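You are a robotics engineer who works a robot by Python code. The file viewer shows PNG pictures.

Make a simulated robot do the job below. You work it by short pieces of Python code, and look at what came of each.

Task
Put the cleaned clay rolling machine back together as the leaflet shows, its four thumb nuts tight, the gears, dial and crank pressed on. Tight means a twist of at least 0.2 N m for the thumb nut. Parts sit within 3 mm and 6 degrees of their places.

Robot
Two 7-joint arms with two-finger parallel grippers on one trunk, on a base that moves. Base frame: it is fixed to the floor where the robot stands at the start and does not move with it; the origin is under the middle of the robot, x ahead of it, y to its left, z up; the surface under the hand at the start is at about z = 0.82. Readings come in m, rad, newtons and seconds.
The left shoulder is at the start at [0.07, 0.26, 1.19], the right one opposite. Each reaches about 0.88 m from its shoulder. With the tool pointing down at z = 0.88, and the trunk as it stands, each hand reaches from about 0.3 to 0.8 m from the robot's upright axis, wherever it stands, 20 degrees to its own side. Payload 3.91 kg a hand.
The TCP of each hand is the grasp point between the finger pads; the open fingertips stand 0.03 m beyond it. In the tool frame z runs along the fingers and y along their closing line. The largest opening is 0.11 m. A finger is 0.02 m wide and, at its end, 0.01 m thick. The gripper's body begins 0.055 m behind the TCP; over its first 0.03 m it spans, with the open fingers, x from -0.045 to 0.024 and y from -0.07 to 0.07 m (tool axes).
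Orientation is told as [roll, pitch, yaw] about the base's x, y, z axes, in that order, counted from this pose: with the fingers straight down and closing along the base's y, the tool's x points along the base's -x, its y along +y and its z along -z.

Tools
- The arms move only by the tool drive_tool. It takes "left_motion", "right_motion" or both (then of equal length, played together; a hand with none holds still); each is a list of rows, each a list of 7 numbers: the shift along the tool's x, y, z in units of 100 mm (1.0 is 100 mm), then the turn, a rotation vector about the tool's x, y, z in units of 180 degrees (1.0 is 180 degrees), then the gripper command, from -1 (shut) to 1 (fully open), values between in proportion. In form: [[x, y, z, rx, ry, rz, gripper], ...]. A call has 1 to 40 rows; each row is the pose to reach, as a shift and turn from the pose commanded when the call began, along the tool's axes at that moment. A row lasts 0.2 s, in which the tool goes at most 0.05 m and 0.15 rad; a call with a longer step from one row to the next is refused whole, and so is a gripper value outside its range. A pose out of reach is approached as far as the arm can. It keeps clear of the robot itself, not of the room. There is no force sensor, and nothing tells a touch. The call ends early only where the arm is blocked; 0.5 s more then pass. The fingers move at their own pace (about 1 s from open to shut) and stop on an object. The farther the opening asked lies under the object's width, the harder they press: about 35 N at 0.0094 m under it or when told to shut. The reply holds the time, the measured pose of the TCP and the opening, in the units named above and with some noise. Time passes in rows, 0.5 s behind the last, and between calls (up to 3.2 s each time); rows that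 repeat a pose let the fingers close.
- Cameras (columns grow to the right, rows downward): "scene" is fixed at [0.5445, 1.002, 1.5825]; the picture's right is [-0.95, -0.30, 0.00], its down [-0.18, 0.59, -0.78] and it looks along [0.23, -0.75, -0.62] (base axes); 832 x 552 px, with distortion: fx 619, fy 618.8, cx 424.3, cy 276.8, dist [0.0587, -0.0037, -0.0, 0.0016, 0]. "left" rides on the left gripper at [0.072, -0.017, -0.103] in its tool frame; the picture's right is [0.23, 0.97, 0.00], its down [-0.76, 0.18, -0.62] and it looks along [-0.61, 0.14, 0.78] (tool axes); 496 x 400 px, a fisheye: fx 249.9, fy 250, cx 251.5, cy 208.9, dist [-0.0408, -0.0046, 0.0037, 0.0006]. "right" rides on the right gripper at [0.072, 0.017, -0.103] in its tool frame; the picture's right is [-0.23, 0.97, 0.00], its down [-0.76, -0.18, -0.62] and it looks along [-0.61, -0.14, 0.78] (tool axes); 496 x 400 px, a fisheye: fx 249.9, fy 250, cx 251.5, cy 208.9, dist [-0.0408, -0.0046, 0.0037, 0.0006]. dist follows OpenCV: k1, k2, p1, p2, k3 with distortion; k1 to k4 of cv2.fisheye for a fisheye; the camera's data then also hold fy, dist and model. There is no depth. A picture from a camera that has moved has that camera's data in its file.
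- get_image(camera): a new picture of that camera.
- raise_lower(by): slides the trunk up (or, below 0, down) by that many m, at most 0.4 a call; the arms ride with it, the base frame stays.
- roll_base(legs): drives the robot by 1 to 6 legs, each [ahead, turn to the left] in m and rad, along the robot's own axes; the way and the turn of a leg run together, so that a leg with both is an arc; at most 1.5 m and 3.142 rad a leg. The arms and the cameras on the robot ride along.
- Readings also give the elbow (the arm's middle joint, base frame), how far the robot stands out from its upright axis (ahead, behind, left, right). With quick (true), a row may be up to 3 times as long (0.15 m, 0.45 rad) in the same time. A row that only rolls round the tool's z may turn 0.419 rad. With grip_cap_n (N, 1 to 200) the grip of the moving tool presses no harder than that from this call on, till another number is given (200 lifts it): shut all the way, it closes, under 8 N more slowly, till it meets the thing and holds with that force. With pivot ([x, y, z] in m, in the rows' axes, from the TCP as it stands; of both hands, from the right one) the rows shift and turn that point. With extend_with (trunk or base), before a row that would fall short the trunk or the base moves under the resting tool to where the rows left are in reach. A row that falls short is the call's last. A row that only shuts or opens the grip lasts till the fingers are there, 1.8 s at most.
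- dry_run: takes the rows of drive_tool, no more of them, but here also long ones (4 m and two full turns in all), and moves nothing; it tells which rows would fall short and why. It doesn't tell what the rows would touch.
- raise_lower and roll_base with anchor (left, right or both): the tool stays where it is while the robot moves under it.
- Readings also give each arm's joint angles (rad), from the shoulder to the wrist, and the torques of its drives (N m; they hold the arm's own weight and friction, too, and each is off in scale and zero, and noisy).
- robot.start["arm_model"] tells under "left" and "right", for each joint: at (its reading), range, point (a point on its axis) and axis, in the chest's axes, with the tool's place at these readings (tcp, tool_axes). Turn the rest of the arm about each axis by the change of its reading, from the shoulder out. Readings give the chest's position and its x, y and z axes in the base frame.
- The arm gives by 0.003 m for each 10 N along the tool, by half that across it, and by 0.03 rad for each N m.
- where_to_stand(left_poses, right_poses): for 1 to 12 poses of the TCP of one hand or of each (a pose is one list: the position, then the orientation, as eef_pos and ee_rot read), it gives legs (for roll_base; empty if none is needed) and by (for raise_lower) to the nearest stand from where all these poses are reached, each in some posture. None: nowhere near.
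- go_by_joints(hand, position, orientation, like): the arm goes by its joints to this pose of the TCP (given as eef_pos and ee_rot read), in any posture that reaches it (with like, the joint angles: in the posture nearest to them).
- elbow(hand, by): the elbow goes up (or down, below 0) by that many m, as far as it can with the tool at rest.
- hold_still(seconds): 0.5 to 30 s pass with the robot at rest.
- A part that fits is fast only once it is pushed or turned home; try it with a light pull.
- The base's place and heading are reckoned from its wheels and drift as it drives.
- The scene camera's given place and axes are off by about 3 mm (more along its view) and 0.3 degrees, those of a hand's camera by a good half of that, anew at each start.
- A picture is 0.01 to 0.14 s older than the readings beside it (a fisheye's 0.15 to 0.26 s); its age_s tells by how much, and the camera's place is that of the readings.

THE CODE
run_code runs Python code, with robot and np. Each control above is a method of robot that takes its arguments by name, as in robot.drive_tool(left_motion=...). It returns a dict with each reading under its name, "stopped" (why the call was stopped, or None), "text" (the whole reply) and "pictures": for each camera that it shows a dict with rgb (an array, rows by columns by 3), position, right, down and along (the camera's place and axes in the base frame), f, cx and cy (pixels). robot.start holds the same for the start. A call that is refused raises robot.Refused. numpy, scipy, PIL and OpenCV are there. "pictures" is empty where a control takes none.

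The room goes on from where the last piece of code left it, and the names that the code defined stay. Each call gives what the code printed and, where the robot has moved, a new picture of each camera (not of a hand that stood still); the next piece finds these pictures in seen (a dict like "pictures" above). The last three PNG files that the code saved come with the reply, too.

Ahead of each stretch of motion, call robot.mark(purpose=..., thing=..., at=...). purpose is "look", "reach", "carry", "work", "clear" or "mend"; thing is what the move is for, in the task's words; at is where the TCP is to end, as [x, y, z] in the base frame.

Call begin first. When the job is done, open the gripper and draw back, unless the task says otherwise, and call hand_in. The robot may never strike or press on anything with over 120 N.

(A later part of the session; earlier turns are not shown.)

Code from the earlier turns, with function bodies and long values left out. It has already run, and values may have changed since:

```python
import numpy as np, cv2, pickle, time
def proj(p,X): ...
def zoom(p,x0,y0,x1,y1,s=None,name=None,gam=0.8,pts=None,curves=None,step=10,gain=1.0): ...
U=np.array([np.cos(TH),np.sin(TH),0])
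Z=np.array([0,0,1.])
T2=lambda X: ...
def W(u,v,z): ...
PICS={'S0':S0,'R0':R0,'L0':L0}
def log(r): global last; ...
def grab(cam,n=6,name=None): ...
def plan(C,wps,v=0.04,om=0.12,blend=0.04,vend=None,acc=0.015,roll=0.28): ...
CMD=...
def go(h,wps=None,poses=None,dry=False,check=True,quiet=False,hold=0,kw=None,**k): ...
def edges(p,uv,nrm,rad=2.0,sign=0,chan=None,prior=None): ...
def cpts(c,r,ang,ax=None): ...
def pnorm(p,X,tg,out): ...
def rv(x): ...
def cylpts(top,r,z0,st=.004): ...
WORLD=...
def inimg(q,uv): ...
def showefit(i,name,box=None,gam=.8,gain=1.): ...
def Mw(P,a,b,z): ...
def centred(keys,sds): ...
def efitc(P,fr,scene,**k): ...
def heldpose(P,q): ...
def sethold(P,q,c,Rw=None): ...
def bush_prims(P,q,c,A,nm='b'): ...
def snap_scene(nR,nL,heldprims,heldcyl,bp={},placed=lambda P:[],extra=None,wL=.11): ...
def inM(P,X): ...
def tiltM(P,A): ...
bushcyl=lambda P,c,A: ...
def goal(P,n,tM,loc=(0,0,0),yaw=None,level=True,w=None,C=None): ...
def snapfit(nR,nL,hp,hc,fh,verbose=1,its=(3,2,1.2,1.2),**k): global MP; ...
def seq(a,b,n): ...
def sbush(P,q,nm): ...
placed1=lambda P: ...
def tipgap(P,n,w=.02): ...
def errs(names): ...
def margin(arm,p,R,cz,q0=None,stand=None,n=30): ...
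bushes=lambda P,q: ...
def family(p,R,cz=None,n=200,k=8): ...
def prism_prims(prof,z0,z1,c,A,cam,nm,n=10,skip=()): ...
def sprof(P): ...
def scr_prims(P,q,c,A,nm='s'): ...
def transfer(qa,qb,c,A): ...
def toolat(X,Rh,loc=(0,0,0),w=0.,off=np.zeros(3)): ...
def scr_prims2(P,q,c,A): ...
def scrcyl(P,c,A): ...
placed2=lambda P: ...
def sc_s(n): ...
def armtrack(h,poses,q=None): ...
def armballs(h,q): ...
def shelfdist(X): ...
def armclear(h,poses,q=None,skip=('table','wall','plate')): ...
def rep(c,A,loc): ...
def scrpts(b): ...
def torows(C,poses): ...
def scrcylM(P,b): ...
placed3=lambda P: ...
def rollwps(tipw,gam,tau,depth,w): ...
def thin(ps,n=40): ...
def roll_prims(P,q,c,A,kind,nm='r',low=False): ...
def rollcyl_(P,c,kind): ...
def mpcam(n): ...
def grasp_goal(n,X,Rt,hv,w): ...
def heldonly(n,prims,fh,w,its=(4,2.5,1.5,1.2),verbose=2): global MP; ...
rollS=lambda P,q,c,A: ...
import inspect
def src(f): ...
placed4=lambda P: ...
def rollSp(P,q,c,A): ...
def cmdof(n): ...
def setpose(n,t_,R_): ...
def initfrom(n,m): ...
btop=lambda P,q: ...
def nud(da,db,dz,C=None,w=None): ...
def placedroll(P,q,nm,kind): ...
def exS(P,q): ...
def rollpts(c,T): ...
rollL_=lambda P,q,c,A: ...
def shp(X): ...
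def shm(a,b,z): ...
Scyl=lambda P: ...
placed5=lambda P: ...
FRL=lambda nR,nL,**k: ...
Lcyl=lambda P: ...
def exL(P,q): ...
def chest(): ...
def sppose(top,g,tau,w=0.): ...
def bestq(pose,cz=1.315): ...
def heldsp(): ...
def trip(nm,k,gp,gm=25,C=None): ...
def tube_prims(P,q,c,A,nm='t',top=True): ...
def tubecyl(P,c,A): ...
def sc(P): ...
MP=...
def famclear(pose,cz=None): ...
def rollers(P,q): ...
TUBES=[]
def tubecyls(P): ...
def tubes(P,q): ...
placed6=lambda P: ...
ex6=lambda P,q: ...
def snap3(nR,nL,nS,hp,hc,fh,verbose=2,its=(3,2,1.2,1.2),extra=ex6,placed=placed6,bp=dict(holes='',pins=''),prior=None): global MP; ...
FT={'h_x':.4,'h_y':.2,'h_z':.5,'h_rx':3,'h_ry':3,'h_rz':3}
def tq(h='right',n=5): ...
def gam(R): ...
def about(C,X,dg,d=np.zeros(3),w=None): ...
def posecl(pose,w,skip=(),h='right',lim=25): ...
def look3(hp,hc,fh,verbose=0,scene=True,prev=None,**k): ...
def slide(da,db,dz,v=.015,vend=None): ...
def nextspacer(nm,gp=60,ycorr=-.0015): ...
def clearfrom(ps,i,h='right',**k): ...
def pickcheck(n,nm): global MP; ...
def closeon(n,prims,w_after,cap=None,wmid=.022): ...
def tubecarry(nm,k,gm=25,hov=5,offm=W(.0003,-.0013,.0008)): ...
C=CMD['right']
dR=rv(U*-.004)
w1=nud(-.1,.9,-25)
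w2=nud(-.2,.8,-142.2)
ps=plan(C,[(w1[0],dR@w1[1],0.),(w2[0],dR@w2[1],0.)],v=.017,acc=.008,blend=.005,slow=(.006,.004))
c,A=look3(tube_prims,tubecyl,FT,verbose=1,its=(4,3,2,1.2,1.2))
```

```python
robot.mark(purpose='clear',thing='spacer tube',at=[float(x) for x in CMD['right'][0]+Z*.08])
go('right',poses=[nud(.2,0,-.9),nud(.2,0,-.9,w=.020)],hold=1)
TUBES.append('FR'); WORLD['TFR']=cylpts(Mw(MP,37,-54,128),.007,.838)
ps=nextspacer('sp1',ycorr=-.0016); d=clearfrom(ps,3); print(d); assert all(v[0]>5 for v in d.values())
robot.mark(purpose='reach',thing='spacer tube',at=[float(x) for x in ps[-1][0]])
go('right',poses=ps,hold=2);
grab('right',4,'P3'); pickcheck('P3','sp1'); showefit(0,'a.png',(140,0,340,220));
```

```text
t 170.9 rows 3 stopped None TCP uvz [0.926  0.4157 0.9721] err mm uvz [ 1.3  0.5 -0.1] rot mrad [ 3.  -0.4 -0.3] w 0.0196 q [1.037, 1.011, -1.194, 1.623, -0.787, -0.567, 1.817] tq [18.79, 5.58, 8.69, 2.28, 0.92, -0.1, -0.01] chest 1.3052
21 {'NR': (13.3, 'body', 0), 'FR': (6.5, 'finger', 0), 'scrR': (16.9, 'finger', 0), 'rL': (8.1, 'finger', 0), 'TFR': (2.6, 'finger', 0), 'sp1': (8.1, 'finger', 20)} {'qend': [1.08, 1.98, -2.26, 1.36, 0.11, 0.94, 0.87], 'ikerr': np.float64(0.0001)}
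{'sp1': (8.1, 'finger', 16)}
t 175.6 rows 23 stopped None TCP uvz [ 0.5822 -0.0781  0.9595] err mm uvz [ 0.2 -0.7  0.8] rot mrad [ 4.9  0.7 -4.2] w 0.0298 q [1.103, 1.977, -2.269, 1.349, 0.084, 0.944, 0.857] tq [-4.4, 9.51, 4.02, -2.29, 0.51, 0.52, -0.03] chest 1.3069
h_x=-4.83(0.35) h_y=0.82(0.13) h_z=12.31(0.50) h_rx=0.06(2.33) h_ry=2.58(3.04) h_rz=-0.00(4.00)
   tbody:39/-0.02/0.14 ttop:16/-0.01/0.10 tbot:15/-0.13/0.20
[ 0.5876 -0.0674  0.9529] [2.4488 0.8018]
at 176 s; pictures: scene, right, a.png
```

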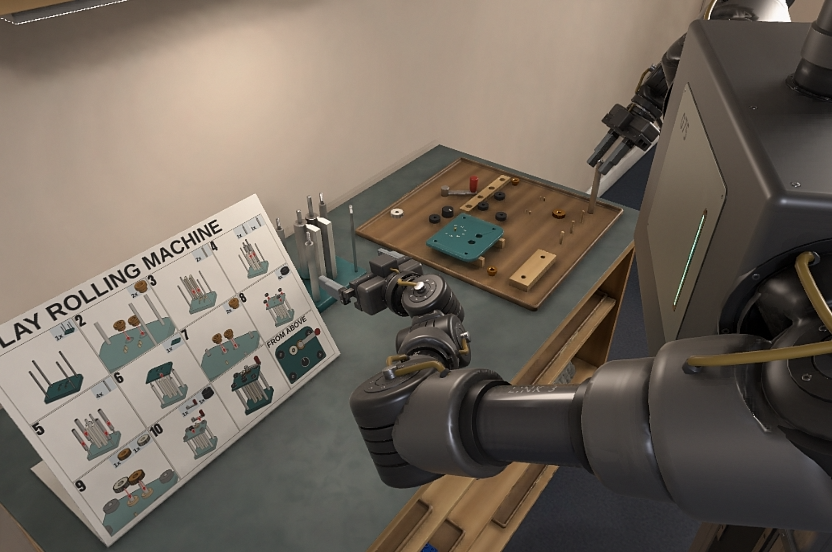

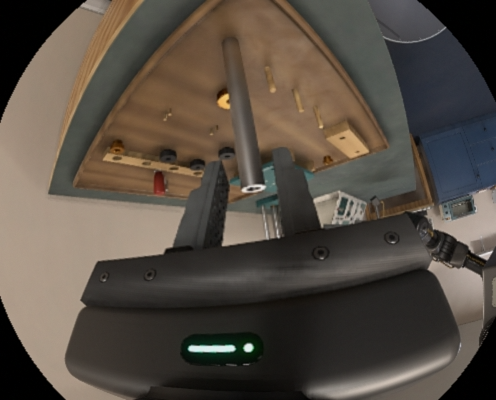

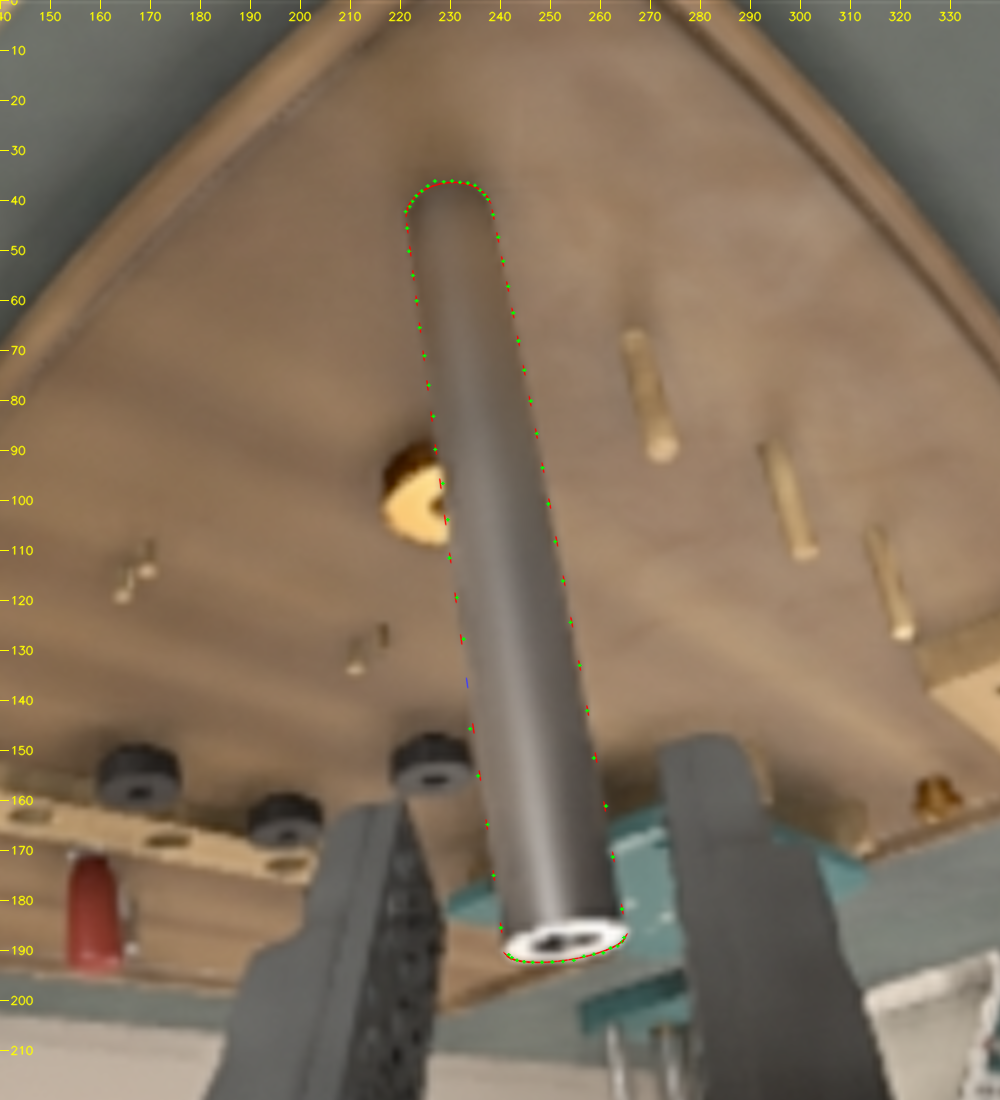

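```python
closeon('P3',tube_prims,.013)
ps=tubecarry('sp1','NR',40,offm=W(-.0002,.0002,.0002))
assert abs(last['right_gripper_width']-.013)<.002 and 'shelf' not in armclear('right',ps)
robot.mark(purpose='carry',thing='spacer tube',at=[float(x) for x in ps[-1][0]-Z*.1555])
go('right',poses=ps,hold=2);
c,A=look3(tube_prims,tubecyl,FT,verbose=2,prev='R48',its=(4,3,2,1.2,1.2)); rep(c,A,(0,0,-128))
showefit(0,'a.png',(160,0,380,200)); showefit(1,'b.png',(140,100,320,250)); showefit(2,'c.png',(265,120,375,280));
```

```text
t 177.9 rows 3 stopped None TCP uvz [ 0.5815 -0.0755  0.96  ] err mm uvz [0.7 1.2 1.3] rot mrad [ 4.4  1.9 -2.6] w 0.0123 q [1.1, 1.979, -2.267, 1.354, 0.084, 0.942, 0.857] tq [-3.83, 8.54, 3.79, -2.15, 0.56, 0.41, -0.08] chest 1.3069
h_x=-5.02(0.33) h_y=-0.64(0.18) h_z=12.05(0.44) h_rx=-2.59(2.71) h_ry=3.24(3.27) h_rz=0.00(5.00)
   tbody:31/0.02/0.12 ttop:7/-0.10/0.11 tbot:12/-0.05/0.25
[ 0.5877 -0.0675  0.9532] [2.192  3.5273]
19 {'table': (4.7, 'held', 0), 'NR': (2.6, 'held', 18)} {'qend': [0.98, 1.04, -0.56, 1.96, -1.47, -0.41, 1.94], 'ikerr': np.float64(0.0001)}
t 182.5 rows 21 stopped None TCP uvz [0.8544 0.4133 1.1264] err mm uvz [ 1.5 -0.5 -0.4] rot mrad [ 3.3 -0.5 -1.6] w 0.0123 q [1.143, 1.131, -0.84, 1.967, -1.304, -0.358, 1.962] tq [15.87, 5.03, 8.3, 1.25, 0.99, -0.06, -0.05] chest 1.3042
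h_x=-5.02(0.24) h_y=-0.54(0.13) h_z=12.25(0.34) h_rx=-1.64(1.90) h_ry=3.46(2.12) h_rz=0.00(3.00) R54.x=0.38(0.32) R54.rx=-0.15(1.20) R54.y=-1.14(0.25) R54.ry=-0.39(1.31) R54.z=0.21(0.30) R54.rz=-0.22(1.32) L54.x=-0.76(0.33) L54.rx=-1.20(1.16) L54.y=-0.78(0.21) L54.ry=-0.14(1.51) L54.z=1.02(0.26) L54.rz=-1.21(1.48) sdx=0.25(0.08) sdy=0.71(0.22)
   rodNR:8/0.21/0.21 thrNR:5/-0.21/0.21 rodNL:2/-0.10/0.27 thrNL:8/0.32/0.87 rodFR:2/-0.05/0.40 thrFR:8/-0.01/0.18 rodFL:1/-0.27/0.27 thrFL:8/0.02/0.70 eF:3/-0.14/0.14 eR:2/0.59/0.59 eL:7/0.06/0.06 tbody:32/0.10/0.15 ttop:4/0.77/0.77 tbot:14/0.10/0.18 Sshaft:9/-0.30/0.32 Ssh:10/-0.49/0.49 Stip:3/0.62/0.62 Lsh:1/-0.92/0.92 TFLbody:9/-0.07/0.18 TFLtop:8/0.01/0.07 TNLbody:31/0.16/0.21 TNLtop:8/-0.03/0.12 TNLbot:2/-0.06/0.06 TFRbody:33/0.08/0.19 TFRtop:8/0.01/0.05 TFRbot:15/-0.22/0.22
   rodNR:24/-0.37/0.39 tipNR:2/0.25/0.25 footNR:2/0.10/0.10 rodNL:2/-0.44/0.44 tipNL:3/-0.92/0.92 rodFR:1/-0.48/0.48 tipFR:3/0.04/0.06 eN:14/0.00/0.10 eR:10/0.03/0.07 tbody:13/-0.19/0.20 tbot:5/0.23/0.23 Sshaft:5/-0.20/0.20 Lshaft:7/-0.66/0.66 TNLbody:39/-0.21/0.23 TNLbot:7/-0.08/0.08 TNLtop:8/-0.16/0.25 TFRbody:40/0.47/0.47 TFRbot:9/-0.13/0.14 TFRtop:9/0.29/0.50
   rodNR:27/0.01/0.17 rodNL:2/0.11/0.13 rodFR:2/0.02/0.27 rodFL:2/-0.13/0.13 tbody:30/0.11/0.11 tbot:15/-0.08/0.18 Sshaft:10/0.02/0.08 Lshaft:10/0.06/0.28 TFLbody:7/-0.43/0.43 TFLtop:6/0.61/0.61 TNLbody:17/0.23/0.29 TNLtop:8/-0.25/0.25 TFRbody:8/0.04/0.22 TFRtop:7/0.62/0.62
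held at [-35.25 -55.03 282.81] tilt [-1.4 -3.5]
R54 [ 1.47 -1.02 -0.38] [ 2.5 -1.6 -1.3] reading [ 1.5 -0.5 -0.4] prior [ 0.7 -0.1 -0.6]
point [-35.08 -54.58 154.81] yaw mrad -9.9
at 183 s; pictures: scene, right, a.png, b.png, c.png
```

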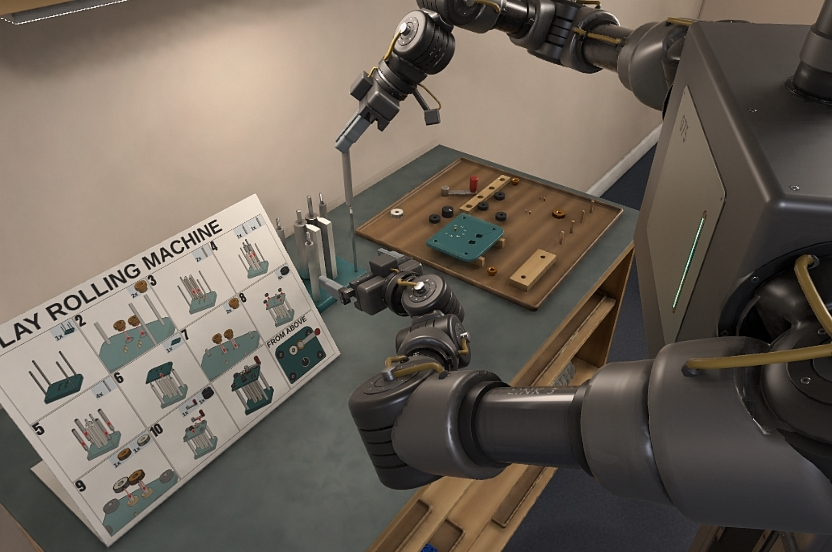

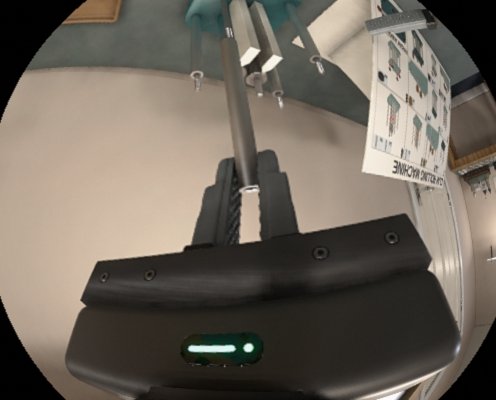

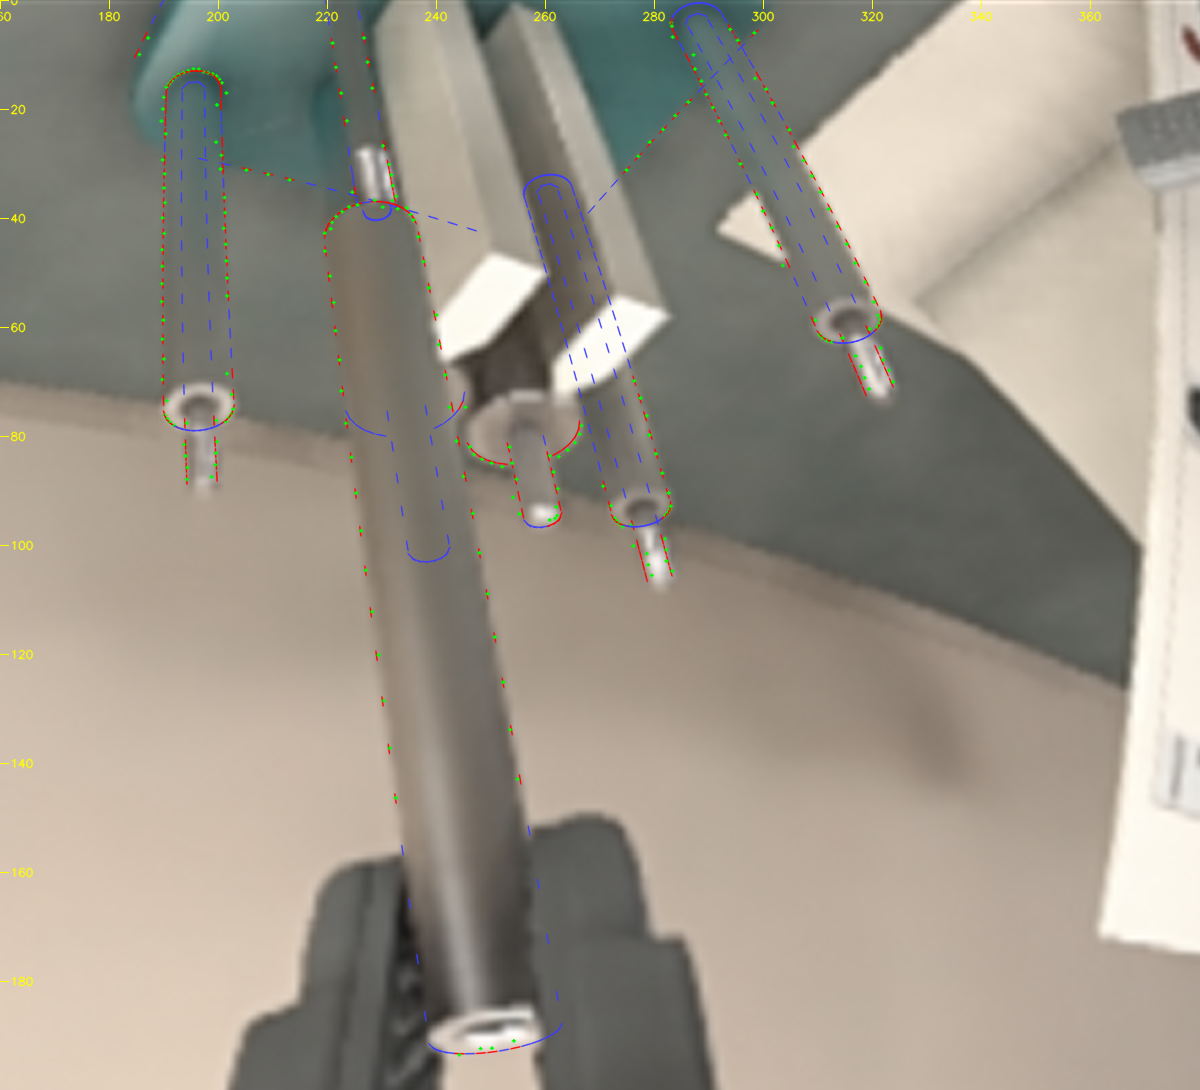

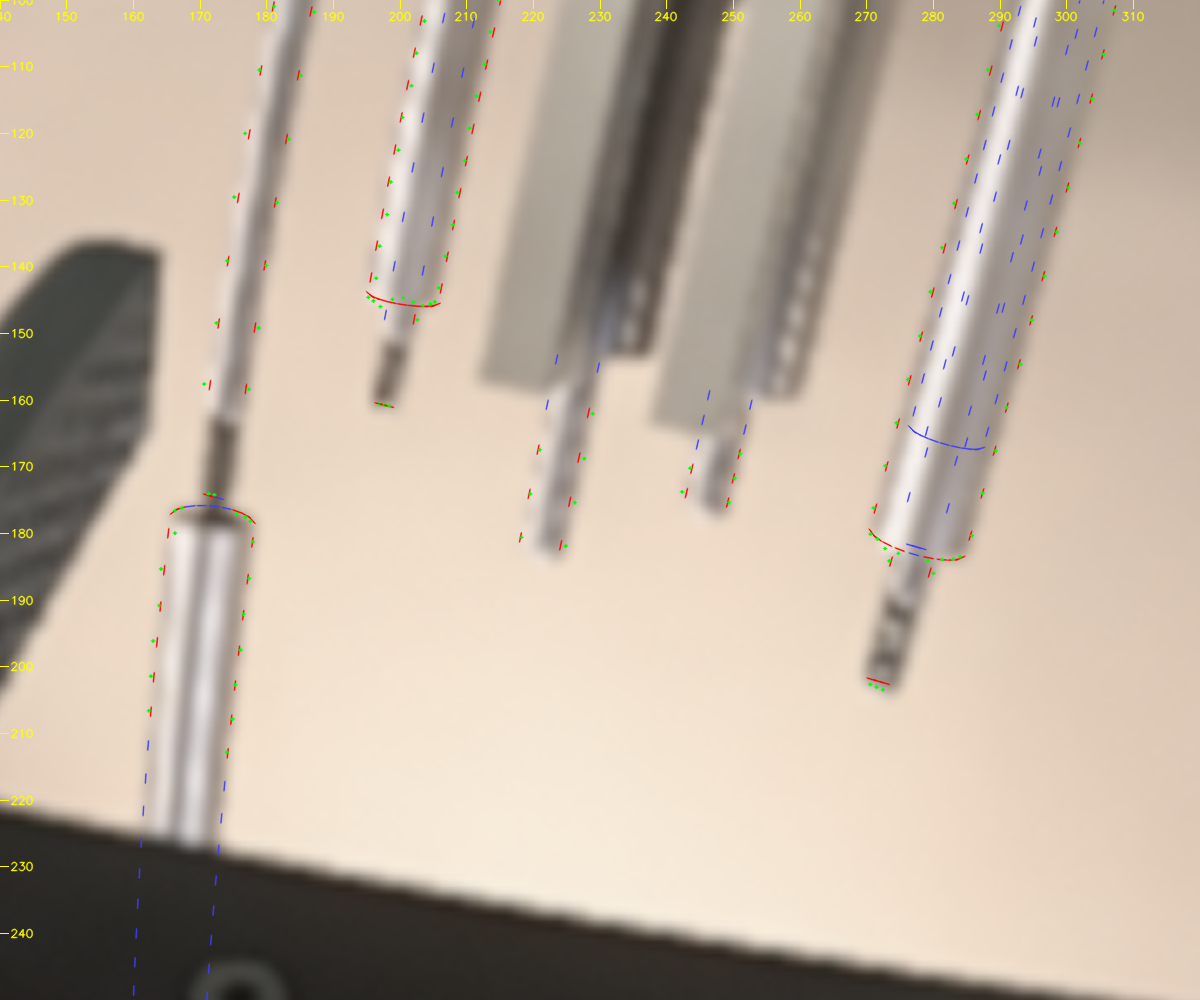

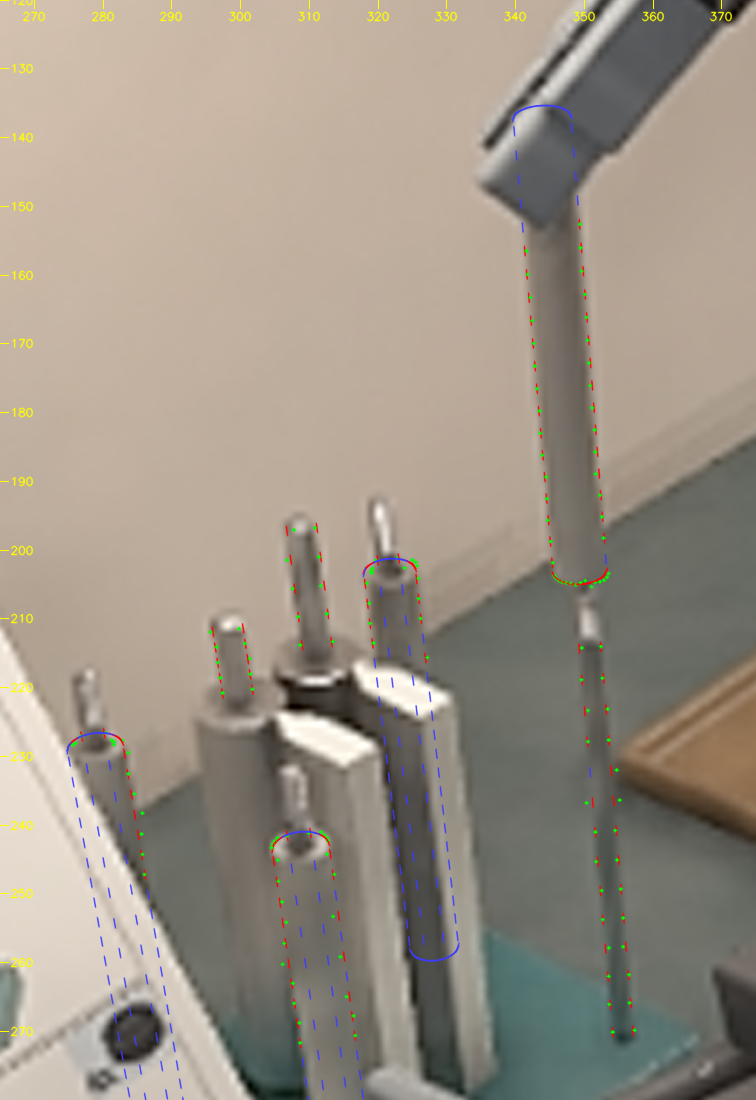

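```python
go('right',poses=[nud(-1.7,.5,-.3),nud(-1.7,.5,-1.8),nud(-1.7,.5,-4.3),nud(-1.7,.5,-7.3),nud(-1.7,.5,-11)],hold=2)
c,A=look3(tube_prims,tubecyl,FT,verbose=1); rep(c,A,(0,0,-128)); showefit(0,'a.png',(180,0,330,200));
```

```text
t 184.0 rows 7 stopped None TCP uvz [0.851  0.4111 1.1168] err mm uvz [-0.2 -3.1  1. ] rot mrad [ 3.3 -0.5 -1.6] w 0.0123 q [1.173, 1.155, -0.93, 1.981, -1.236, -0.36, 1.963] tq [15.58, 4.96, 8.77, 0.94, 1.16, -0.05, -0.11] chest 1.3024
h_x=-4.86(0.21) h_y=-0.55(0.13) h_z=12.56(0.30) h_rx=-1.70(1.88) h_ry=2.84(2.03) h_rz=0.00(3.00) R55.x=0.92(0.31) R55.rx=-0.10(1.16) R55.y=0.36(0.25) R55.ry=-1.65(1.30) R55.z=-0.13(0.29) R55.rz=0.75(1.32) L55.x=-0.51(0.31) L55.rx=-1.00(1.14) L55.y=-0.68(0.21) L55.ry=0.23(1.49) L55.z=0.54(0.25) L55.rz=-0.29(1.45) sdx=0.31(0.08) sdy=0.88(0.22)
held at [-37.83 -54.6  272.77] tilt [-1.9 -4.3]
R55 [ 0.54 -1.14  0.92] [ 3.4 -1.5 -0.2] reading [-0.2 -3.1  1. ] prior [-0.2 -1.8  1.1]
point [-37.59 -54.05 144.78] yaw mrad -8.8
at 184 s; pictures: scene, right, a.png
```

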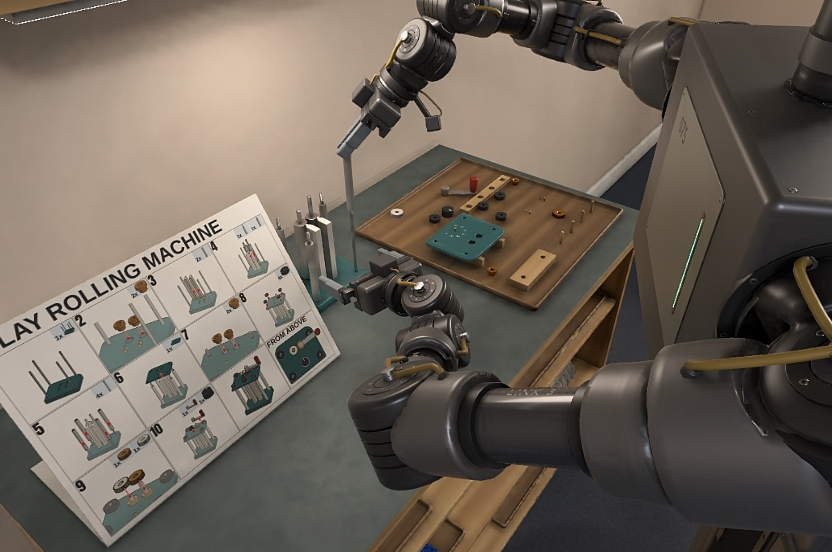

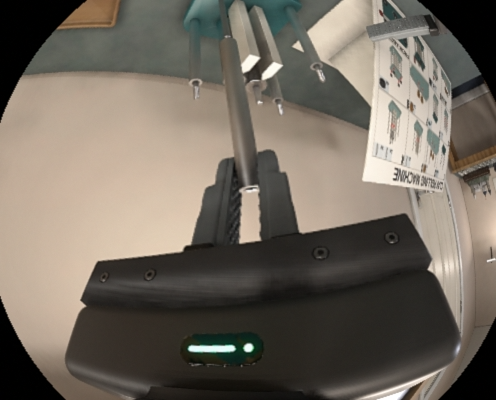

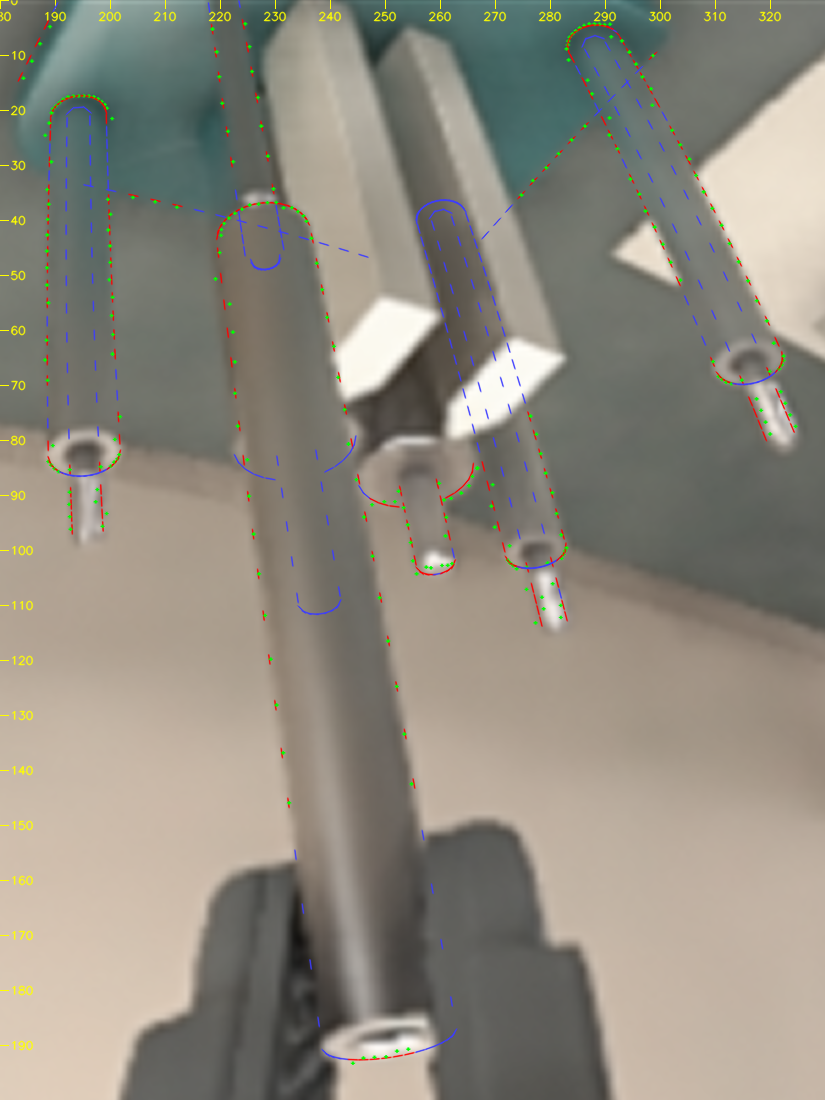

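```python
C=CMD['right']; dR=rv(U*-.002)
w1=nud(.9,.2,-25); w2=nud(1.2,.0,-143.3)
ps=plan(C,[(w1[0],dR@w1[1],0.),(w2[0],dR@w2[1],0.)],v=.017,acc=.008,blend=.005,slow=(.006,.004)); print(posecl(ps[-1],.022),armclear('right',ps))
go('right',poses=ps,hold=2)
c,A=look3(tube_prims,tubecyl,FT,verbose=1,its=(4,3,2,1.2,1.2)); rep(c,A,(0,0,-128)); showefit(0,'a.png',(160,0,440,240));
```

```text
{'NR': (7.9, 'finger'), 'scrR': (20.7, 'finger')} {'qend': [0.84, 1.13, -1.02, 1.86, -0.78, -0.48, 1.65], 'ikerr': np.float64(0.0001)}
t 186.9 rows 14 stopped None TCP uvz [0.8524 0.4135 0.973 ] err mm uvz [ 0.  -0.7  0.5] rot mrad [5.3 0.7 1. ] w 0.0123 q [0.827, 1.127, -1.018, 1.848, -0.766, -0.478, 1.637] tq [15.52, 8.38, 8.64, 2.94, 1.14, 0.0, -0.05] chest 1.3053
h_x=-4.63(0.23) h_y=-0.63(0.14) h_z=12.87(0.31) h_rx=-2.35(1.81) h_ry=2.46(2.00) h_rz=0.00(3.00) R56.x=0.73(0.21) R56.rx=0.11(1.05) R56.y=-0.69(0.14) R56.ry=0.38(1.27) R56.z=-0.16(0.16) R56.rz=-0.04(1.32) L56.x=-0.76(0.36) L56.rx=-1.17(1.20) L56.y=-0.78(0.21) L56.ry=-0.04(1.57) L56.z=0.75(0.27) L56.rz=-0.51(1.47) sdx=0.28(0.09) sdy=0.97(0.25)
held at [-36.21 -54.06 129.04] tilt [ 0.7 -3.3]
R56 [ 0.93 -0.57  0.91] [5.1 1.5 0.8] reading [ 0.  -0.7  0.5] prior [ 0.  -0.2  1.1]
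point [-36.31 -53.64   1.04] yaw mrad -7.8
at 187 s; pictures: scene, right, a.png
```

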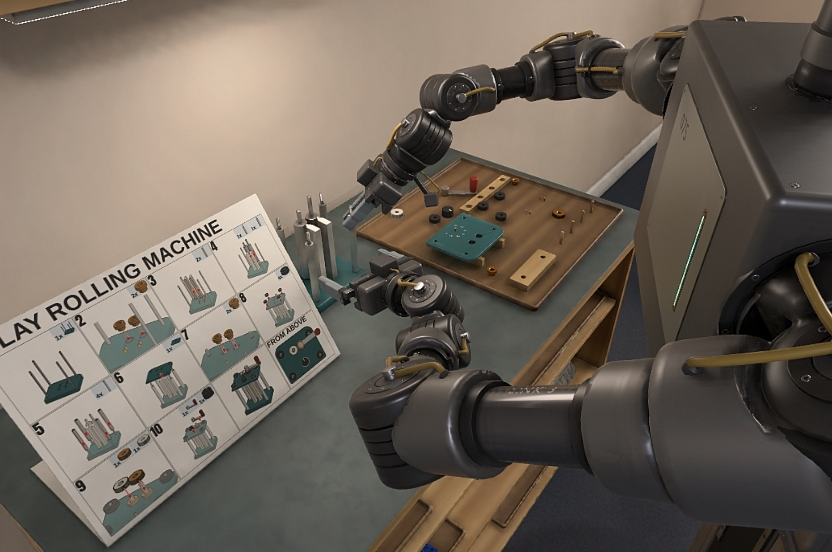

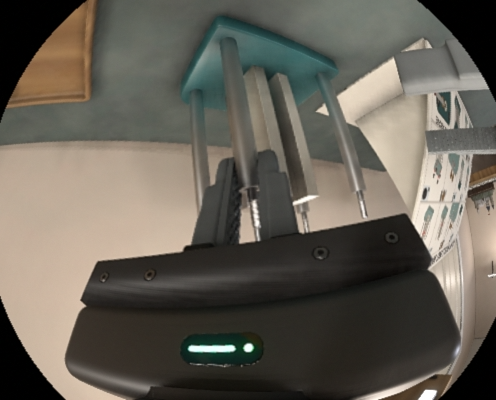

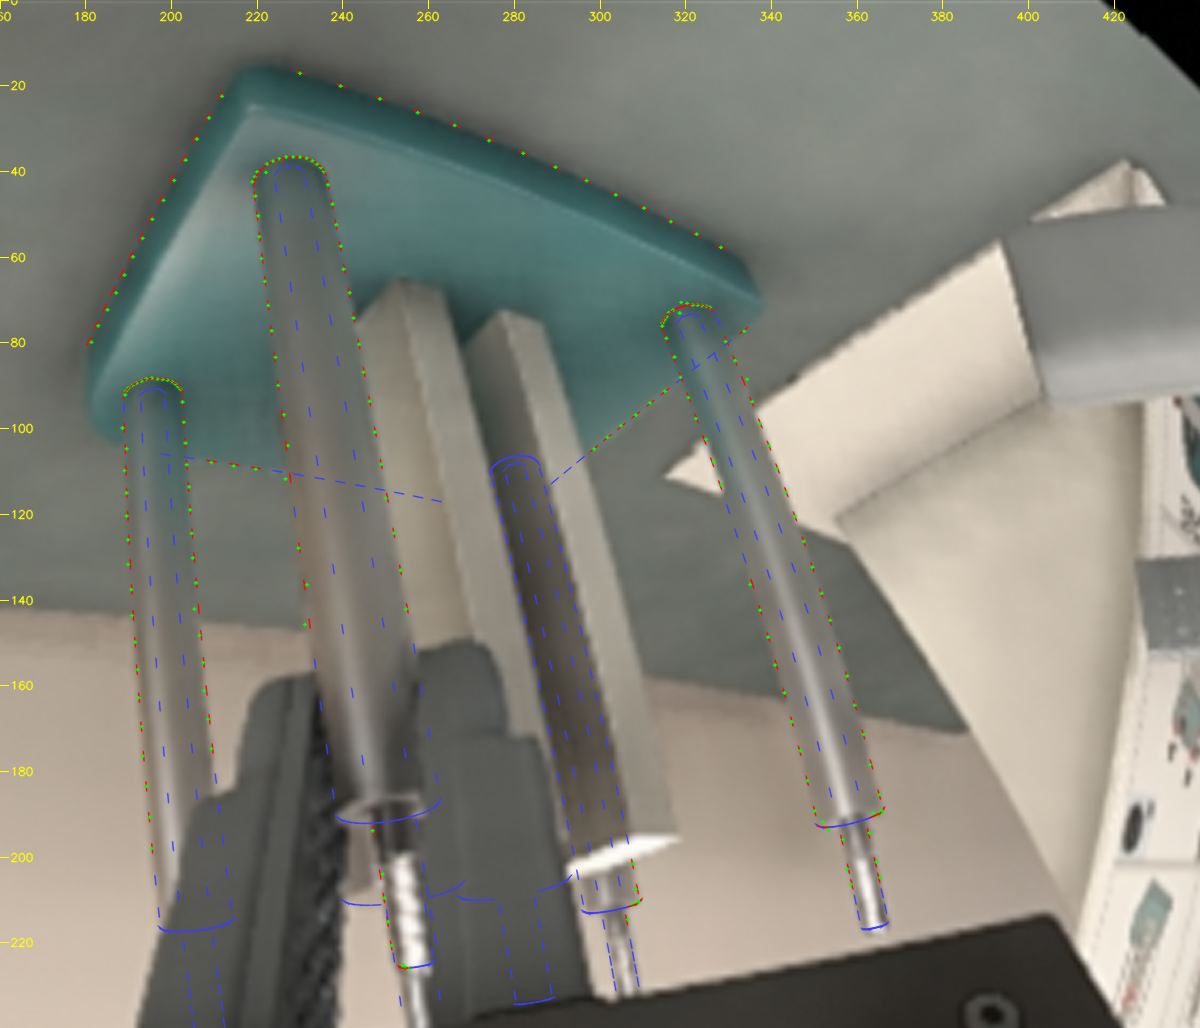

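```python
robot.mark(purpose='clear',thing='spacer tube',at=[float(x) for x in CMD['right'][0]+Z*.08])
go('right',poses=[nud(-.5,0,-.9),nud(-.5,0,-.9,w=.024)],hold=1)
TUBES.append('NR'); WORLD['TNR']=cylpts(Mw(MP,-37,-54,128),.007,.838)
print(list(PICS))
zoom(PICS['R36'],0,0,200,180,name='a.png',step=20); zoom(PICS['R42'],150,100,330,200,name='b.png',step=20); 
grab('scene',10,'S57'); zoom(PICS['S57'],400,190,560,300,name='c.png',step=20);
```

```text
t 188.0 rows 3 stopped None TCP uvz [0.8527 0.4147 0.9728] err mm uvz [0.8 0.4 1.2] rot mrad [ 5.3  0.7 -1. ] w 0.0234 q [0.826, 1.126, -1.018, 1.847, -0.766, -0.48, 1.635] tq [14.75, 8.89, 8.27, 2.92, 1.13, 0.12, -0.07] chest 1.3053
['S0', 'R0', 'L0', 'R1', 'L1', 'S1', 'R2', 'L2', 'S2', 'R3', 'R4', 'L4', 'R5', 'L5', 'R5b', 'R6', 'L6', 'R7', 'L7', 'R8', 'L8', 'R9', 'L9', 'R10', 'R11', 'L11', 'R12', 'R13', 'R14', 'L14', 'R15', 'R16', 'R17', 'L17', 'R18', 'L18', 'S3', 'R19', 'L19', 'S4', 'R20', 'L20', 'R21', 'L21', 'R22', 'L22', 'R23', 'R24', 'R25', 'L25', 'R26', 'L26', 'L27', 'R28', 'L28', 'R29', 'S5', 'R30', 'L30', 'R31', 'L31', 'R32', 'L32', 'R33', 'L33', 'R34', 'L34', 'R35', 'L35', 'R36', 'R37', 'R38', 'L38', 'R39', 'L39', 'R40', 'L40', 'R41', 'L41', 'R42', 'R43', 'R44', 'L44', 'S6', 'R45', 'L45', 'S7', 'R46', 'L46', 'S46', 'R47', 'L47', 'S47', 'P1', 'P1c', 'R48', 'L48', 'S48', 'R49', 'L49', 'S49', 'R50', 'L50', 'S50', 'P2', 'P2c', 'R51', 'L51', 'S51', 'R52', 'L52', 'S52', 'R53', 'L53', 'S53', 'P3', 'P3c', 'R54', 'L54', 'S54', 'R55', 'L55', 'S55', 'R56', 'L56', 'S56']
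at 188 s; pictures: scene, right, a.png, b.png, c.png
```

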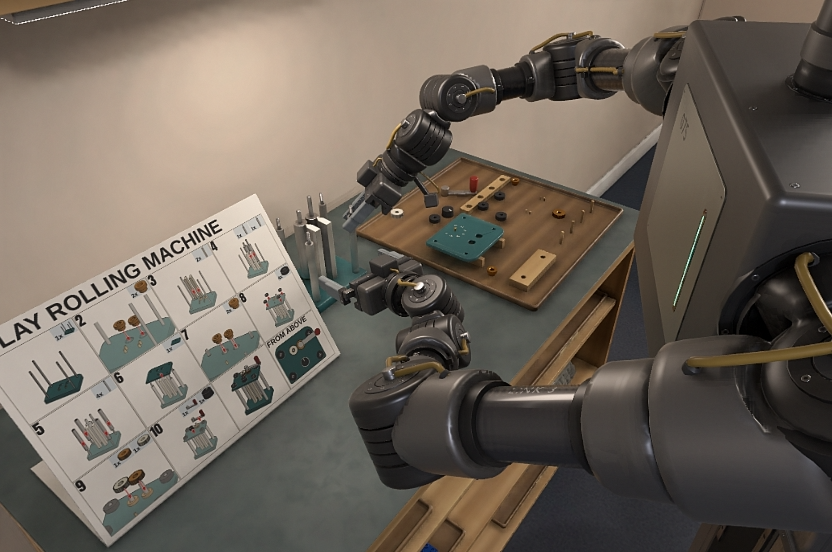

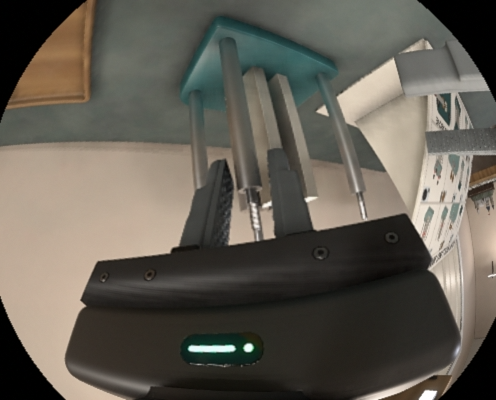

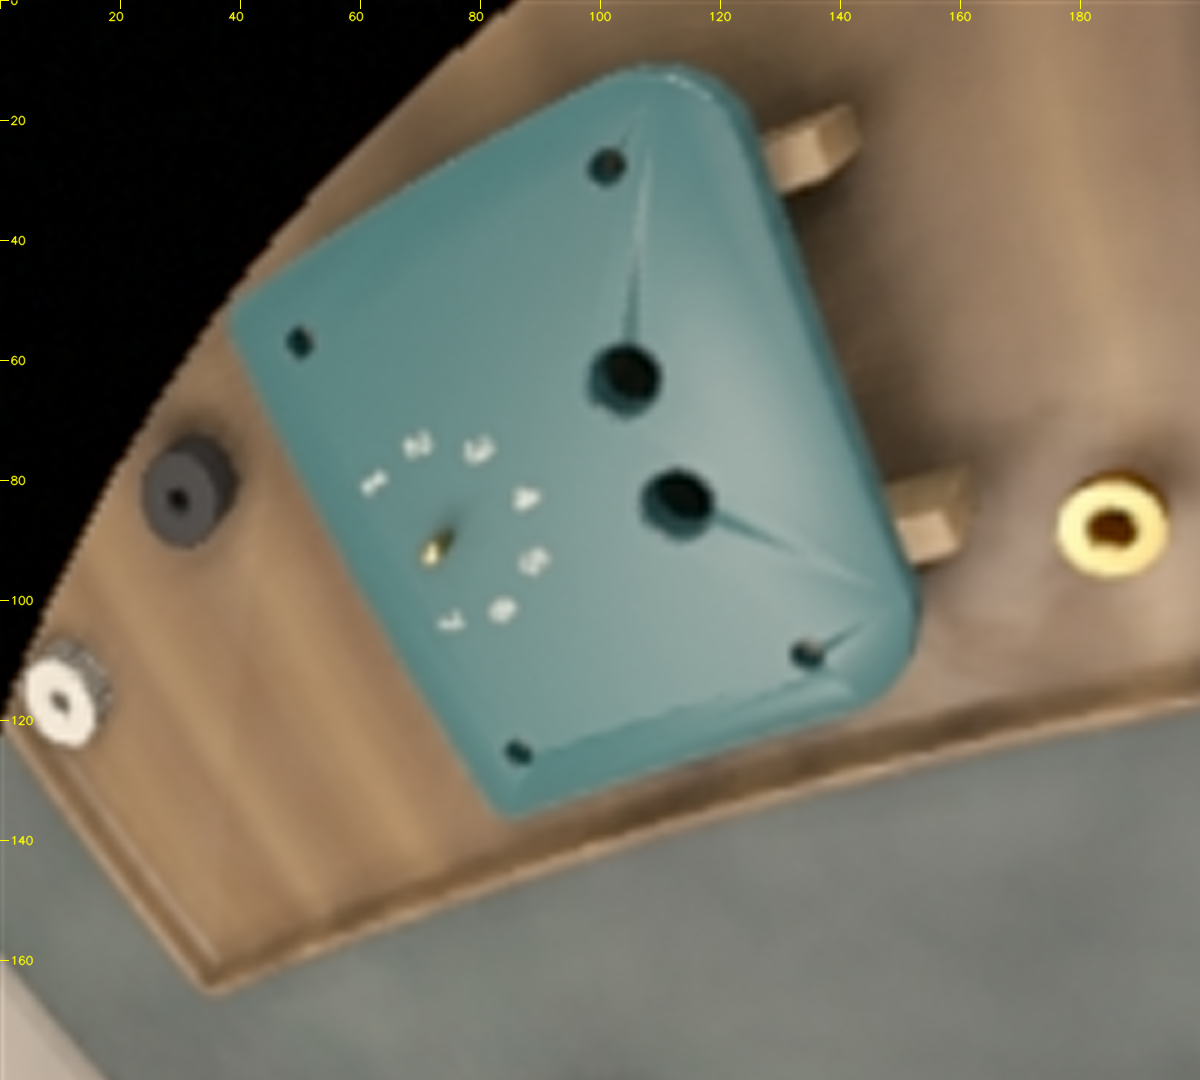

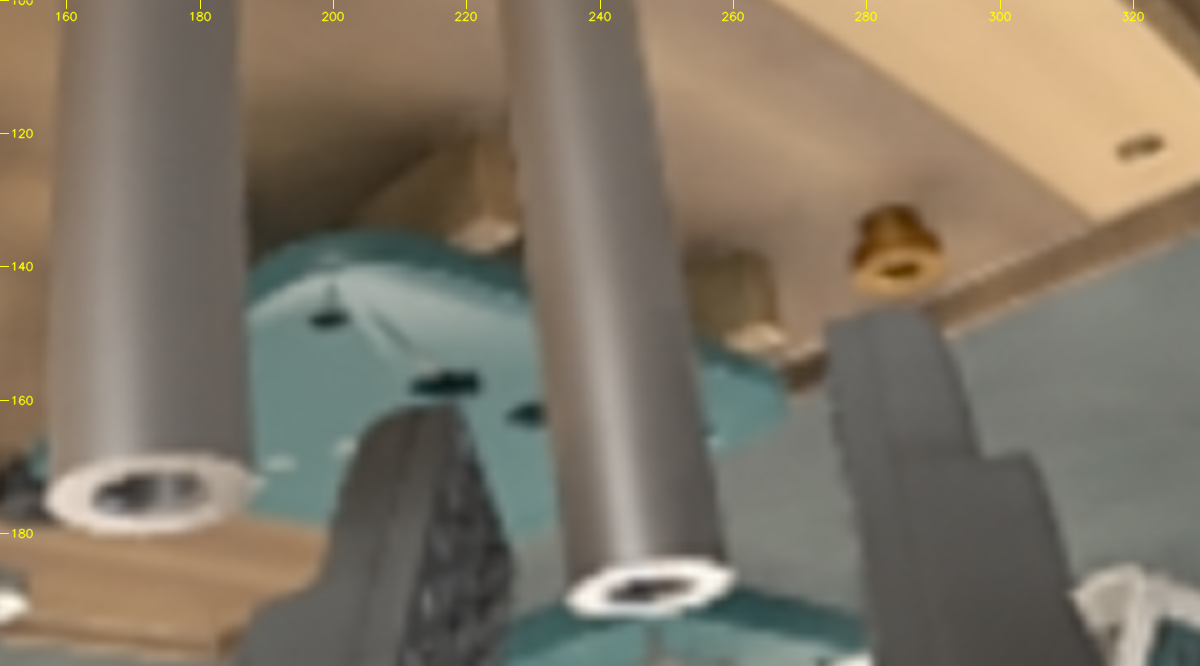

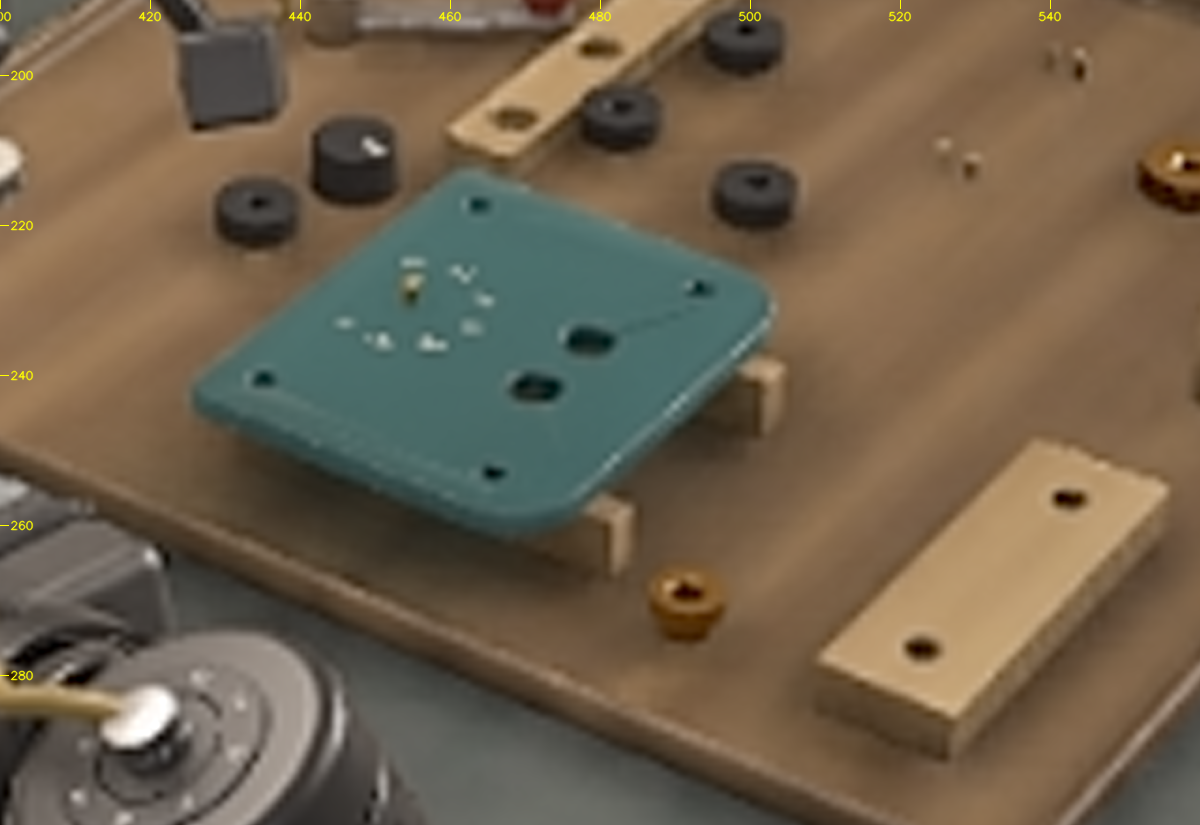

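```python
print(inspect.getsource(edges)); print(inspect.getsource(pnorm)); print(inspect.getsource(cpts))
ims=[]
cen=W(.745,.208,.852)
for n in PICS:
    if n[0] in 'RP':
        try: q=mpcam(n)
        except Exception as e: continue
        uv=proj(q,W(.770,.208,.857)[None]); 
        if inimg(q,uv)[0] and (q['along']@(cen-q['position']))>0: print(n,np.round(uv[0]),round(np.linalg.norm(cen-q['position']),3),np.round(T2(q['position']),3),PICS[n].get('pre'))
```

```text
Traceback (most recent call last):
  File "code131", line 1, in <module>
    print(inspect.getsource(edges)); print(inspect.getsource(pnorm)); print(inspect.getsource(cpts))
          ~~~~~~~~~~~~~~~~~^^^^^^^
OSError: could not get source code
at 188 s; pictures: none, as the robot has not moved
```

```python
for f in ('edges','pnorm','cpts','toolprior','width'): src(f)
cen=W(.745,.208,.852)
for n in PICS:
    if n[0] in 'RP':
        try: q=mpcam(n)
        except Exception as e: continue
        uv=proj(q,W(.770,.208,.857)[None]); 
        if inimg(q,uv)[0] and (q['along']@(cen-q['position']))>0: print(n,np.round(uv[0]),round(np.linalg.norm(cen-q['position']),3),np.round(T2(q['position']),3),PICS[n].get('pre'))
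```

```text
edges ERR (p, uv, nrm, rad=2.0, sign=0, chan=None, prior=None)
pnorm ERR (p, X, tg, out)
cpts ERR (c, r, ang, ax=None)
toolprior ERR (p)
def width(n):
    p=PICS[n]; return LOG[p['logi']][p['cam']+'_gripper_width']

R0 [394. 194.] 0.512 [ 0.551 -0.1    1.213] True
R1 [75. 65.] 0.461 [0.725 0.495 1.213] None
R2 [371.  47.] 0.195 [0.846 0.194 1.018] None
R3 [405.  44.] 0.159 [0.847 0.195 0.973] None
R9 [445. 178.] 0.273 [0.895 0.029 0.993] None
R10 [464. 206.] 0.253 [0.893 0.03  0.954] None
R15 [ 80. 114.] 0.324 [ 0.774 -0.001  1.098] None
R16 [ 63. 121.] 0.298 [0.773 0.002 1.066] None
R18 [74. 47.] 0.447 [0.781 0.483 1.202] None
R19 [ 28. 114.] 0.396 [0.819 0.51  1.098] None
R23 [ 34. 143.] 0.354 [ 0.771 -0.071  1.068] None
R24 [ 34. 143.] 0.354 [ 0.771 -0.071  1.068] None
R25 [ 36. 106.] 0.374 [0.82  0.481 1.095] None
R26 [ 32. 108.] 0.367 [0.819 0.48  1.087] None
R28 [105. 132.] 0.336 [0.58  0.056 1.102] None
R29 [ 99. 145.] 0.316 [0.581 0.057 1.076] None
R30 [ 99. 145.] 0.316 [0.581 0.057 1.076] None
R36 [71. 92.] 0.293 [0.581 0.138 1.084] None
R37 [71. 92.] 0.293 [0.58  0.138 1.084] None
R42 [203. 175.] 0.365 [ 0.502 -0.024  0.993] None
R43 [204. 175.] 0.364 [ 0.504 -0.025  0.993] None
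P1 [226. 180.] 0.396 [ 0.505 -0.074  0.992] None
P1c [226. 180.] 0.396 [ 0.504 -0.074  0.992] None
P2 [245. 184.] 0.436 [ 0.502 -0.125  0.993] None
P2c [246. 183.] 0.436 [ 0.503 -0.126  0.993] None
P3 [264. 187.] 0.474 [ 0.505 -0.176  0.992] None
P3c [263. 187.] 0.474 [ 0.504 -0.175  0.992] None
at 188 s; pictures: none, as the robot has not moved
```

```python
zoom(PICS['R3'],330,0,480,140,name='a.png'); zoom(PICS['R10'],400,120,496,260,name='b.png'); zoom(PICS['R16'],20,60,140,180,name='c.png');
```

```text
at 188 s; pictures: a.png, b.png, c.png
```

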